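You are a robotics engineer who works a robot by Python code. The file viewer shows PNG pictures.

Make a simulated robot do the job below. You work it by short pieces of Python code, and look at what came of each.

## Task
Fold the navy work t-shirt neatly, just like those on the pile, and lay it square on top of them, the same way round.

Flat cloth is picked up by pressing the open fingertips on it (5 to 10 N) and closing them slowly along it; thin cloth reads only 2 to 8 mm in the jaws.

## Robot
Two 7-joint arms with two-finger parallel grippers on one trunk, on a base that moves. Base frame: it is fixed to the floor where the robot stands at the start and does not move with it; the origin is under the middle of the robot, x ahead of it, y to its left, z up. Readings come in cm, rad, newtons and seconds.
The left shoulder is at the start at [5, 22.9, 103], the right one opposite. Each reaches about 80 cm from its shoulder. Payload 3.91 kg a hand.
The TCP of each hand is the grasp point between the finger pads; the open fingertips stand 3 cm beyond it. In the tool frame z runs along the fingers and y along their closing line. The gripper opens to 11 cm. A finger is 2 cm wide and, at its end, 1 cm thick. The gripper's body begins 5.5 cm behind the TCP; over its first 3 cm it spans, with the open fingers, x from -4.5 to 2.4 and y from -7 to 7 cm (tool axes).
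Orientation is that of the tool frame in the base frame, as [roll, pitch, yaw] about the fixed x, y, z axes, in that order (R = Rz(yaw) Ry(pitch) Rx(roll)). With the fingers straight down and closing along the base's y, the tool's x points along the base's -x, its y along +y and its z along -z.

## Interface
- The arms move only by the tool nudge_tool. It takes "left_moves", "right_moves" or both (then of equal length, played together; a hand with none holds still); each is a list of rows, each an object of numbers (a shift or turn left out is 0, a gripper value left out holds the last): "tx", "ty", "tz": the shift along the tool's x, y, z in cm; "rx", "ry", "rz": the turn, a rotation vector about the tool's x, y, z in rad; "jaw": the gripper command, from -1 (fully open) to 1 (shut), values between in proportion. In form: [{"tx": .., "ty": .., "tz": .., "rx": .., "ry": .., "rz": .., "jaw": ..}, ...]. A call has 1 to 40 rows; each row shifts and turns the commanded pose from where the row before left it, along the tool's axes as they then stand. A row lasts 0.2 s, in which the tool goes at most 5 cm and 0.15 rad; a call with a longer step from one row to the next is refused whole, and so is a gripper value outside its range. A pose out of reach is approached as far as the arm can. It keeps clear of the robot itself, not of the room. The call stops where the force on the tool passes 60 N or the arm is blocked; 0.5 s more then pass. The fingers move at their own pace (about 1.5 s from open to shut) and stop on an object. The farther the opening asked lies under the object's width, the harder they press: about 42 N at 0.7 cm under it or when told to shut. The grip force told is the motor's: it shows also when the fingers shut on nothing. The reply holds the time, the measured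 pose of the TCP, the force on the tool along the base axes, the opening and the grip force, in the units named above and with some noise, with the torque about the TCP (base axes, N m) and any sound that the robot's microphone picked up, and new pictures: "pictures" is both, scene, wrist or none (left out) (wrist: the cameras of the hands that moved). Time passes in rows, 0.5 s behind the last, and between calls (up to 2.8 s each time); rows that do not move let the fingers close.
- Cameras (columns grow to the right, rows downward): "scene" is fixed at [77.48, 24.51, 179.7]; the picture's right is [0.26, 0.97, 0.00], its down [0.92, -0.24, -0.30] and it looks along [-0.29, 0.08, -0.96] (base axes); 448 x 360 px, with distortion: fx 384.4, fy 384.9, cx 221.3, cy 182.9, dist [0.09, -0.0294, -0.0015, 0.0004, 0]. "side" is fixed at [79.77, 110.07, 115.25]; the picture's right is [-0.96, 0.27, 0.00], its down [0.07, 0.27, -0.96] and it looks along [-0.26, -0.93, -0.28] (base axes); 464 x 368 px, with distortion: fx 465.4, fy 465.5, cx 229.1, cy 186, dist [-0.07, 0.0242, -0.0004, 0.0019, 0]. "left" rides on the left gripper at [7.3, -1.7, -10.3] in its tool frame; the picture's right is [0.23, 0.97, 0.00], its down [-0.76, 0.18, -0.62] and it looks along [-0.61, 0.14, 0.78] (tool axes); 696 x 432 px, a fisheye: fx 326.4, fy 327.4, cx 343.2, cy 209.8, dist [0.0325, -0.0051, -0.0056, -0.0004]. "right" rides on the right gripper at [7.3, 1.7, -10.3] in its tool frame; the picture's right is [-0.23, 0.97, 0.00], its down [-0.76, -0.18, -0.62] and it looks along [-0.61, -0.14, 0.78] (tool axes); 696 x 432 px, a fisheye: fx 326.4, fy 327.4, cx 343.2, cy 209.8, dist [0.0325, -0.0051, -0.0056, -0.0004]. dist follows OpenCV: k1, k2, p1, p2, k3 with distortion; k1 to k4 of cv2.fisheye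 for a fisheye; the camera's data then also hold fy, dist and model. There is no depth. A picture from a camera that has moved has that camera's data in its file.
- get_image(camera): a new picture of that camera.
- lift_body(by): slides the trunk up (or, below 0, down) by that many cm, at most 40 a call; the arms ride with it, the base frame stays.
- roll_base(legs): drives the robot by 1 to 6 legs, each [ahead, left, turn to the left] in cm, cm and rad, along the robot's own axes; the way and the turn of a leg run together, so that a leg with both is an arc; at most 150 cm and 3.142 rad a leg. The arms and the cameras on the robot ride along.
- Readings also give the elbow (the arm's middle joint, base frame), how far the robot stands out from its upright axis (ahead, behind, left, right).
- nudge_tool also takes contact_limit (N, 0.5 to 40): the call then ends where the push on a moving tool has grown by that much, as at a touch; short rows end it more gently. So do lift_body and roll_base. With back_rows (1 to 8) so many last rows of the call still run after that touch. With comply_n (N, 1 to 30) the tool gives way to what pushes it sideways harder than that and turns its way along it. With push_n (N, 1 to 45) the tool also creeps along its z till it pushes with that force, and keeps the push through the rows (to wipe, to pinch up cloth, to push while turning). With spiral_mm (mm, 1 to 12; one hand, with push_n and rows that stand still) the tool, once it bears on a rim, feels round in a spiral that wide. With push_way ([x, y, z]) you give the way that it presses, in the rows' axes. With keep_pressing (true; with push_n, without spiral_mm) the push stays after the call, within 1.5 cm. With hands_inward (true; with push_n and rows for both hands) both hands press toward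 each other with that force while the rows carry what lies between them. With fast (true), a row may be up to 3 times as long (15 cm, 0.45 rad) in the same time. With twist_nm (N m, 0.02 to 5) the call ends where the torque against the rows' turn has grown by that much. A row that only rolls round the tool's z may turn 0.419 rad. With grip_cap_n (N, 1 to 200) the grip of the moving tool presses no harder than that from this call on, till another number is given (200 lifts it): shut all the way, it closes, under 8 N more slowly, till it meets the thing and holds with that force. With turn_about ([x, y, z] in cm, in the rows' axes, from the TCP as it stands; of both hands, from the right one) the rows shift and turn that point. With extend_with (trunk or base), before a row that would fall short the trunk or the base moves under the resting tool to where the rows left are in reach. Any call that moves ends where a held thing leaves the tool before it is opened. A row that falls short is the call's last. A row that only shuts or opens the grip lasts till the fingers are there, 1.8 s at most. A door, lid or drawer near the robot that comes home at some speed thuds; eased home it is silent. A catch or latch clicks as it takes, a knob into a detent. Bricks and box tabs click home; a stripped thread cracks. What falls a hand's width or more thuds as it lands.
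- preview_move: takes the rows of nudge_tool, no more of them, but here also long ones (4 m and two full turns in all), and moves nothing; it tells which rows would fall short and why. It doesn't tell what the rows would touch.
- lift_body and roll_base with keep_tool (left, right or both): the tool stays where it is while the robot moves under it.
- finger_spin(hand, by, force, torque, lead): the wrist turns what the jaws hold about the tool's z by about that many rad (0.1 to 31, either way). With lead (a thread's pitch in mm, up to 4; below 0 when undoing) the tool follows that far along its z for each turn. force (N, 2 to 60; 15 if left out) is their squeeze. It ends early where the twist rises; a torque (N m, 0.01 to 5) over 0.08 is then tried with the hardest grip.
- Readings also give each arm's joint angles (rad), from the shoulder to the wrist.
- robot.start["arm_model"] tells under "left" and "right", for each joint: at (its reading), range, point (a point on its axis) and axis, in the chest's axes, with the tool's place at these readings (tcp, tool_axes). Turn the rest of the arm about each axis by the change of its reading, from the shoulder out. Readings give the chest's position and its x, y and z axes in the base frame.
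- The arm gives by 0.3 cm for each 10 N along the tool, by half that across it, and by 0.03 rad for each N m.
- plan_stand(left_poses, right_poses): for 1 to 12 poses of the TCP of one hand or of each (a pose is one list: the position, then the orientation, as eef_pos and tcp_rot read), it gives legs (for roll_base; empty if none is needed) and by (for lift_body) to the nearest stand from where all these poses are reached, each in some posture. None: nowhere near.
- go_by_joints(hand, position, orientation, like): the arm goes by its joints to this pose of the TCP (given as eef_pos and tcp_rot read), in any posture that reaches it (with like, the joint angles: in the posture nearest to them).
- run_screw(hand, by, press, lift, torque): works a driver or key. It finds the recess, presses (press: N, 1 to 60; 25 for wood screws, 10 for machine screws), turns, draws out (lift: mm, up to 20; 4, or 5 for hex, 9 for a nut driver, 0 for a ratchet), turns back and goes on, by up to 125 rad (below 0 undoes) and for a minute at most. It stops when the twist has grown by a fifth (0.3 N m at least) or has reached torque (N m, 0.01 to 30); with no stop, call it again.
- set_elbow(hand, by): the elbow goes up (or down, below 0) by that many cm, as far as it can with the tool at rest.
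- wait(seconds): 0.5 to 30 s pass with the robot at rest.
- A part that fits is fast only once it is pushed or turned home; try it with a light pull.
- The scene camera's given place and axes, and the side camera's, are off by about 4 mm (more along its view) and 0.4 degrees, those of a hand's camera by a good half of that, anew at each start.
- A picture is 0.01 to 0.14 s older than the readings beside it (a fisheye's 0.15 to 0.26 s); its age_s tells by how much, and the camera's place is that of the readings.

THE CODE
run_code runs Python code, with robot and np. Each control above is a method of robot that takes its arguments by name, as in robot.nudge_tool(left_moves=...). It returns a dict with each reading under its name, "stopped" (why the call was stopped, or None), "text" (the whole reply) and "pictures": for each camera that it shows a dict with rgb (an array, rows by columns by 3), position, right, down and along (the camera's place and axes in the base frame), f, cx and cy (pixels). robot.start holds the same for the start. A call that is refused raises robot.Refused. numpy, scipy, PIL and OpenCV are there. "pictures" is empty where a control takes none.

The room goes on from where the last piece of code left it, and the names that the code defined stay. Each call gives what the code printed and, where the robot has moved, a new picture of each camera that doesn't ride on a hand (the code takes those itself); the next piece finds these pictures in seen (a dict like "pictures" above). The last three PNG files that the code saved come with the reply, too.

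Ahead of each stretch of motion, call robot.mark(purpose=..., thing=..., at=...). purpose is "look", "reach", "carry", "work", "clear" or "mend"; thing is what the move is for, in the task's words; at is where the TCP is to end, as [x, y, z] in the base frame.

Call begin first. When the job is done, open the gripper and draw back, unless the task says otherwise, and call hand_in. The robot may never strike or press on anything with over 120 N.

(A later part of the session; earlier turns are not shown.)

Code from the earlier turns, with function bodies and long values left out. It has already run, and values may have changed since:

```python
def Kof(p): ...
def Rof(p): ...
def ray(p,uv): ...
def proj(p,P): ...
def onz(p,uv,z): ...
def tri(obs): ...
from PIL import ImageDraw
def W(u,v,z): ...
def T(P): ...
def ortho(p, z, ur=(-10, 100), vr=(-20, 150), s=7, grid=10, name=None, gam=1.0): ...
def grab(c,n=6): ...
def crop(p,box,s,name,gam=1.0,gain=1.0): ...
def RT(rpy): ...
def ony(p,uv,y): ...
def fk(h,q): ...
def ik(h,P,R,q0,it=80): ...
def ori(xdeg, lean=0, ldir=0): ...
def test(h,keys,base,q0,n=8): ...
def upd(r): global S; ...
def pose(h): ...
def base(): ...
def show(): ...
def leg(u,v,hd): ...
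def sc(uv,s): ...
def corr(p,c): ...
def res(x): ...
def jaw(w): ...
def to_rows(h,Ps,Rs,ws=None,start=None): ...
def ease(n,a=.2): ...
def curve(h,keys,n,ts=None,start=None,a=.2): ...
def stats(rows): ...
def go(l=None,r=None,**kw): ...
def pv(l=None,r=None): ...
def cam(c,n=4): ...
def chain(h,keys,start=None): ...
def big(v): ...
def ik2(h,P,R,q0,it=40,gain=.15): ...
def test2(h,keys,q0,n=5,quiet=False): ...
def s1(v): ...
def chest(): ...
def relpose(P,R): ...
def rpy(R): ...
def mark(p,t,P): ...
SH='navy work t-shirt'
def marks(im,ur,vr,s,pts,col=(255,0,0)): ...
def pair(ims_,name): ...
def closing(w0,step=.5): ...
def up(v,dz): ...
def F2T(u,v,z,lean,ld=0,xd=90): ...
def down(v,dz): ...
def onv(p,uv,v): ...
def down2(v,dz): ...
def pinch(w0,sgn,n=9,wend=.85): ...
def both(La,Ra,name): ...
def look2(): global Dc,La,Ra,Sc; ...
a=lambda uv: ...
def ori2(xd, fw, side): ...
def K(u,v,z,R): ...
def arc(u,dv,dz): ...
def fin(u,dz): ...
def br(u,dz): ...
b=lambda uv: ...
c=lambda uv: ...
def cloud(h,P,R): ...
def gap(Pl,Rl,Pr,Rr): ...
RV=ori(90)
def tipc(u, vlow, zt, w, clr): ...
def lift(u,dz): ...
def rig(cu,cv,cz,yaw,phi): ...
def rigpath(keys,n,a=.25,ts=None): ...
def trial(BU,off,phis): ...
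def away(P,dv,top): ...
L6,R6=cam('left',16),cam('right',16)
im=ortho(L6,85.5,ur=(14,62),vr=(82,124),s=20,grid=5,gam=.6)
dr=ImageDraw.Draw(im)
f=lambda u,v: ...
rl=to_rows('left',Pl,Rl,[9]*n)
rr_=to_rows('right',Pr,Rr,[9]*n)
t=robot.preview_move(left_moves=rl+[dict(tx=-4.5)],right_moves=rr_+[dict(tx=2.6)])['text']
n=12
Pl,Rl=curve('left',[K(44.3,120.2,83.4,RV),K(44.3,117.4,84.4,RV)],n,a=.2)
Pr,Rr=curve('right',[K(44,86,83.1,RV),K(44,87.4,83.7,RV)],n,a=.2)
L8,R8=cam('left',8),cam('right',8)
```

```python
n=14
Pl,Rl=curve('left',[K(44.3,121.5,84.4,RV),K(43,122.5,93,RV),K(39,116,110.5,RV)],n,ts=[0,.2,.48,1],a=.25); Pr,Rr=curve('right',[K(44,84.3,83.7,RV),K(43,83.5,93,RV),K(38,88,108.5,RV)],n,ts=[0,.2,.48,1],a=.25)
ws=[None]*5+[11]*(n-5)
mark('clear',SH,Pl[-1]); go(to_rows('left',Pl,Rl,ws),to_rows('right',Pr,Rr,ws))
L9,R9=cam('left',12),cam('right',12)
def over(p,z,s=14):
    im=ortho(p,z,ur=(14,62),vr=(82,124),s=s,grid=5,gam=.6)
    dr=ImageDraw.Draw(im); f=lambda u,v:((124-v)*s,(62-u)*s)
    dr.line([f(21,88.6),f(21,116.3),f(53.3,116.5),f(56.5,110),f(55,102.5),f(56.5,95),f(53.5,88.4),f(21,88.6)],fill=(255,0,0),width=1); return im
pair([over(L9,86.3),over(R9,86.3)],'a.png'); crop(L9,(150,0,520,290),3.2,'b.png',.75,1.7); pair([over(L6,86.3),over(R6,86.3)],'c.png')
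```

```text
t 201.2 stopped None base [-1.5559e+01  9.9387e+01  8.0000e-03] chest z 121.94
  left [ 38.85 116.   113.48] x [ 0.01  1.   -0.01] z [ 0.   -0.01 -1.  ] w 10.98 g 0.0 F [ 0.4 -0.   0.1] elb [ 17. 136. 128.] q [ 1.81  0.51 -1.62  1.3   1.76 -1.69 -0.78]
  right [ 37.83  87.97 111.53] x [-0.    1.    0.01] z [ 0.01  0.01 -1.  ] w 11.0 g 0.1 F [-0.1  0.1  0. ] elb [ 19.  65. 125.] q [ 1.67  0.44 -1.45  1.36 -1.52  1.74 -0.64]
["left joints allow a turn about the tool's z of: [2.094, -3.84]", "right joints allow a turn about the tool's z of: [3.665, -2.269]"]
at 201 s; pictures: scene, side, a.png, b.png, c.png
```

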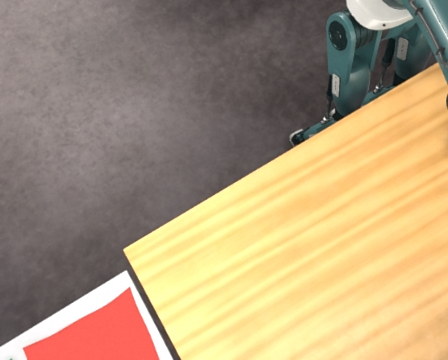

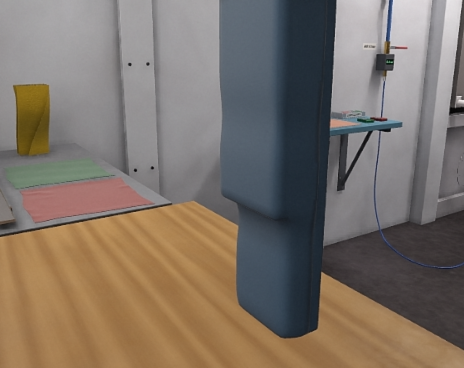

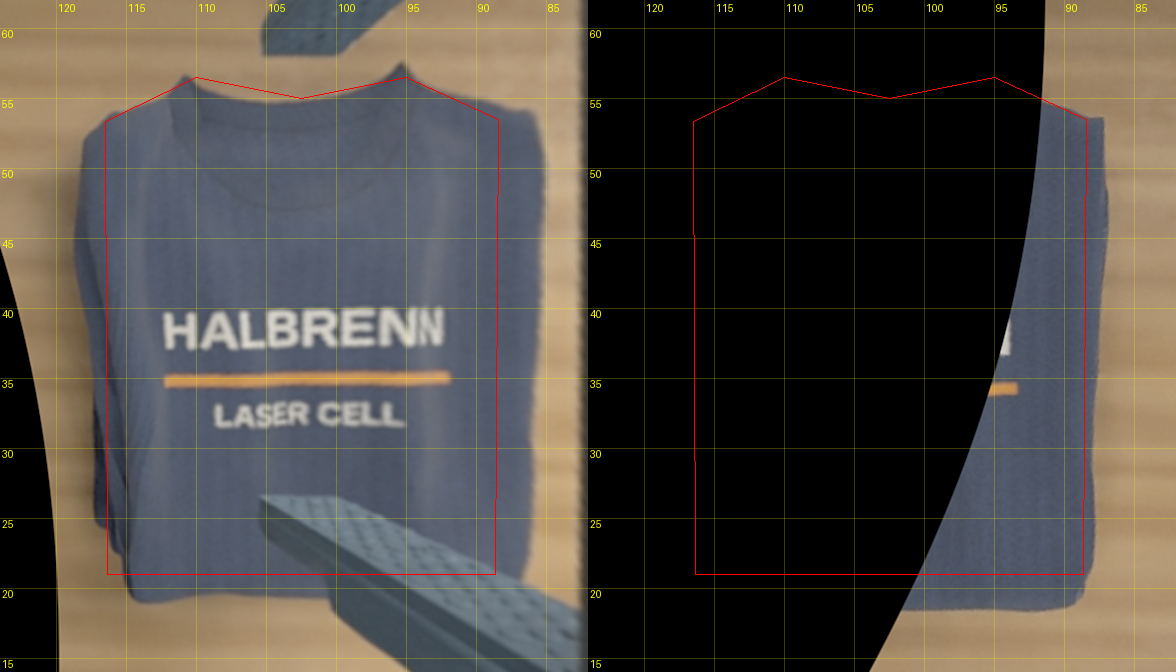

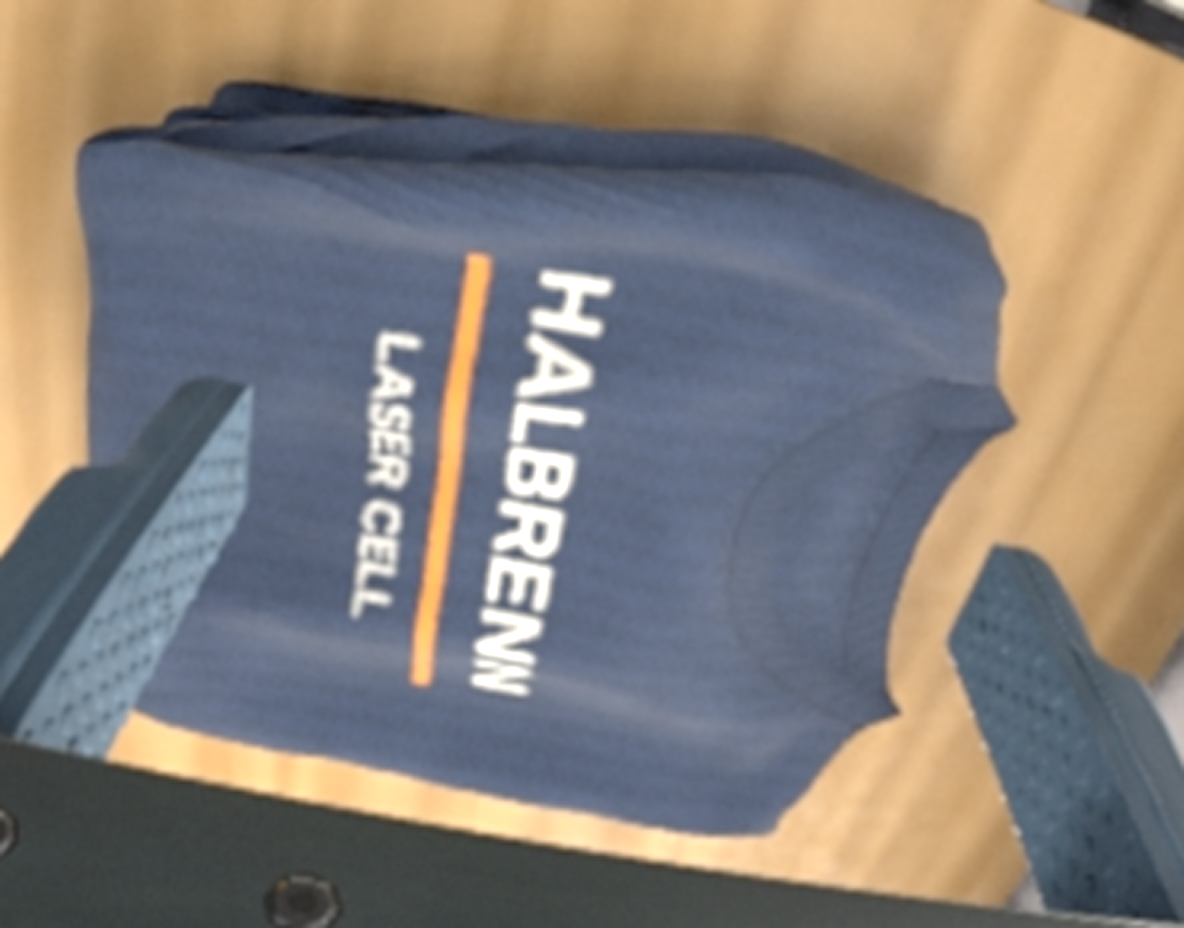

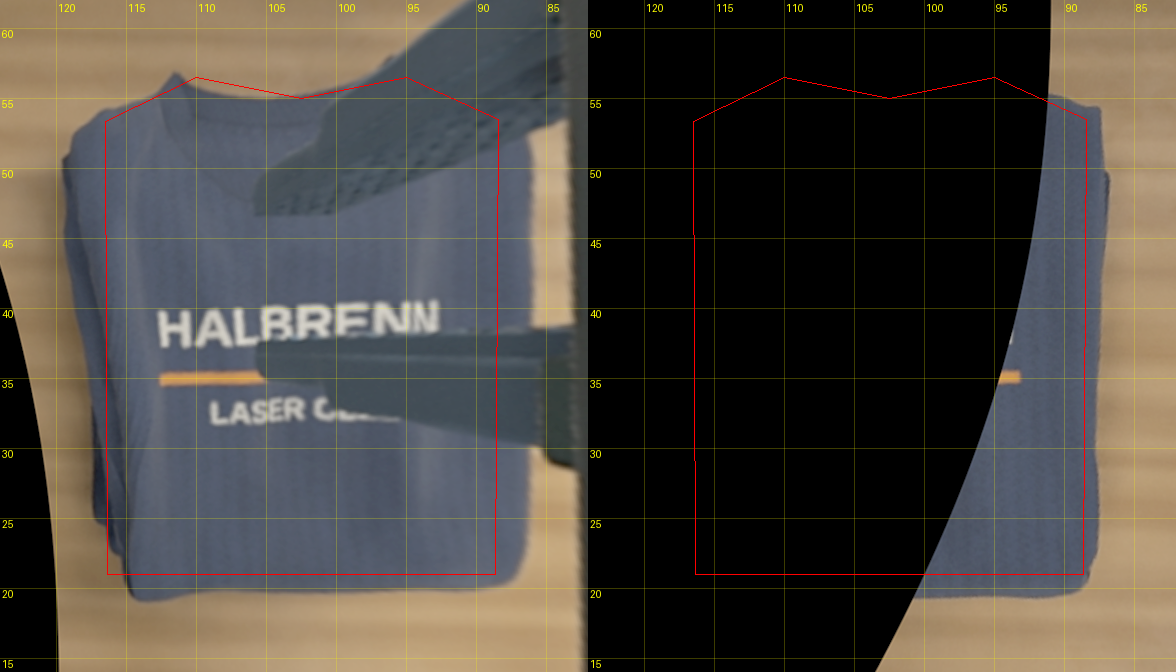

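Request:
hand_in()

```text
Handed in.
```

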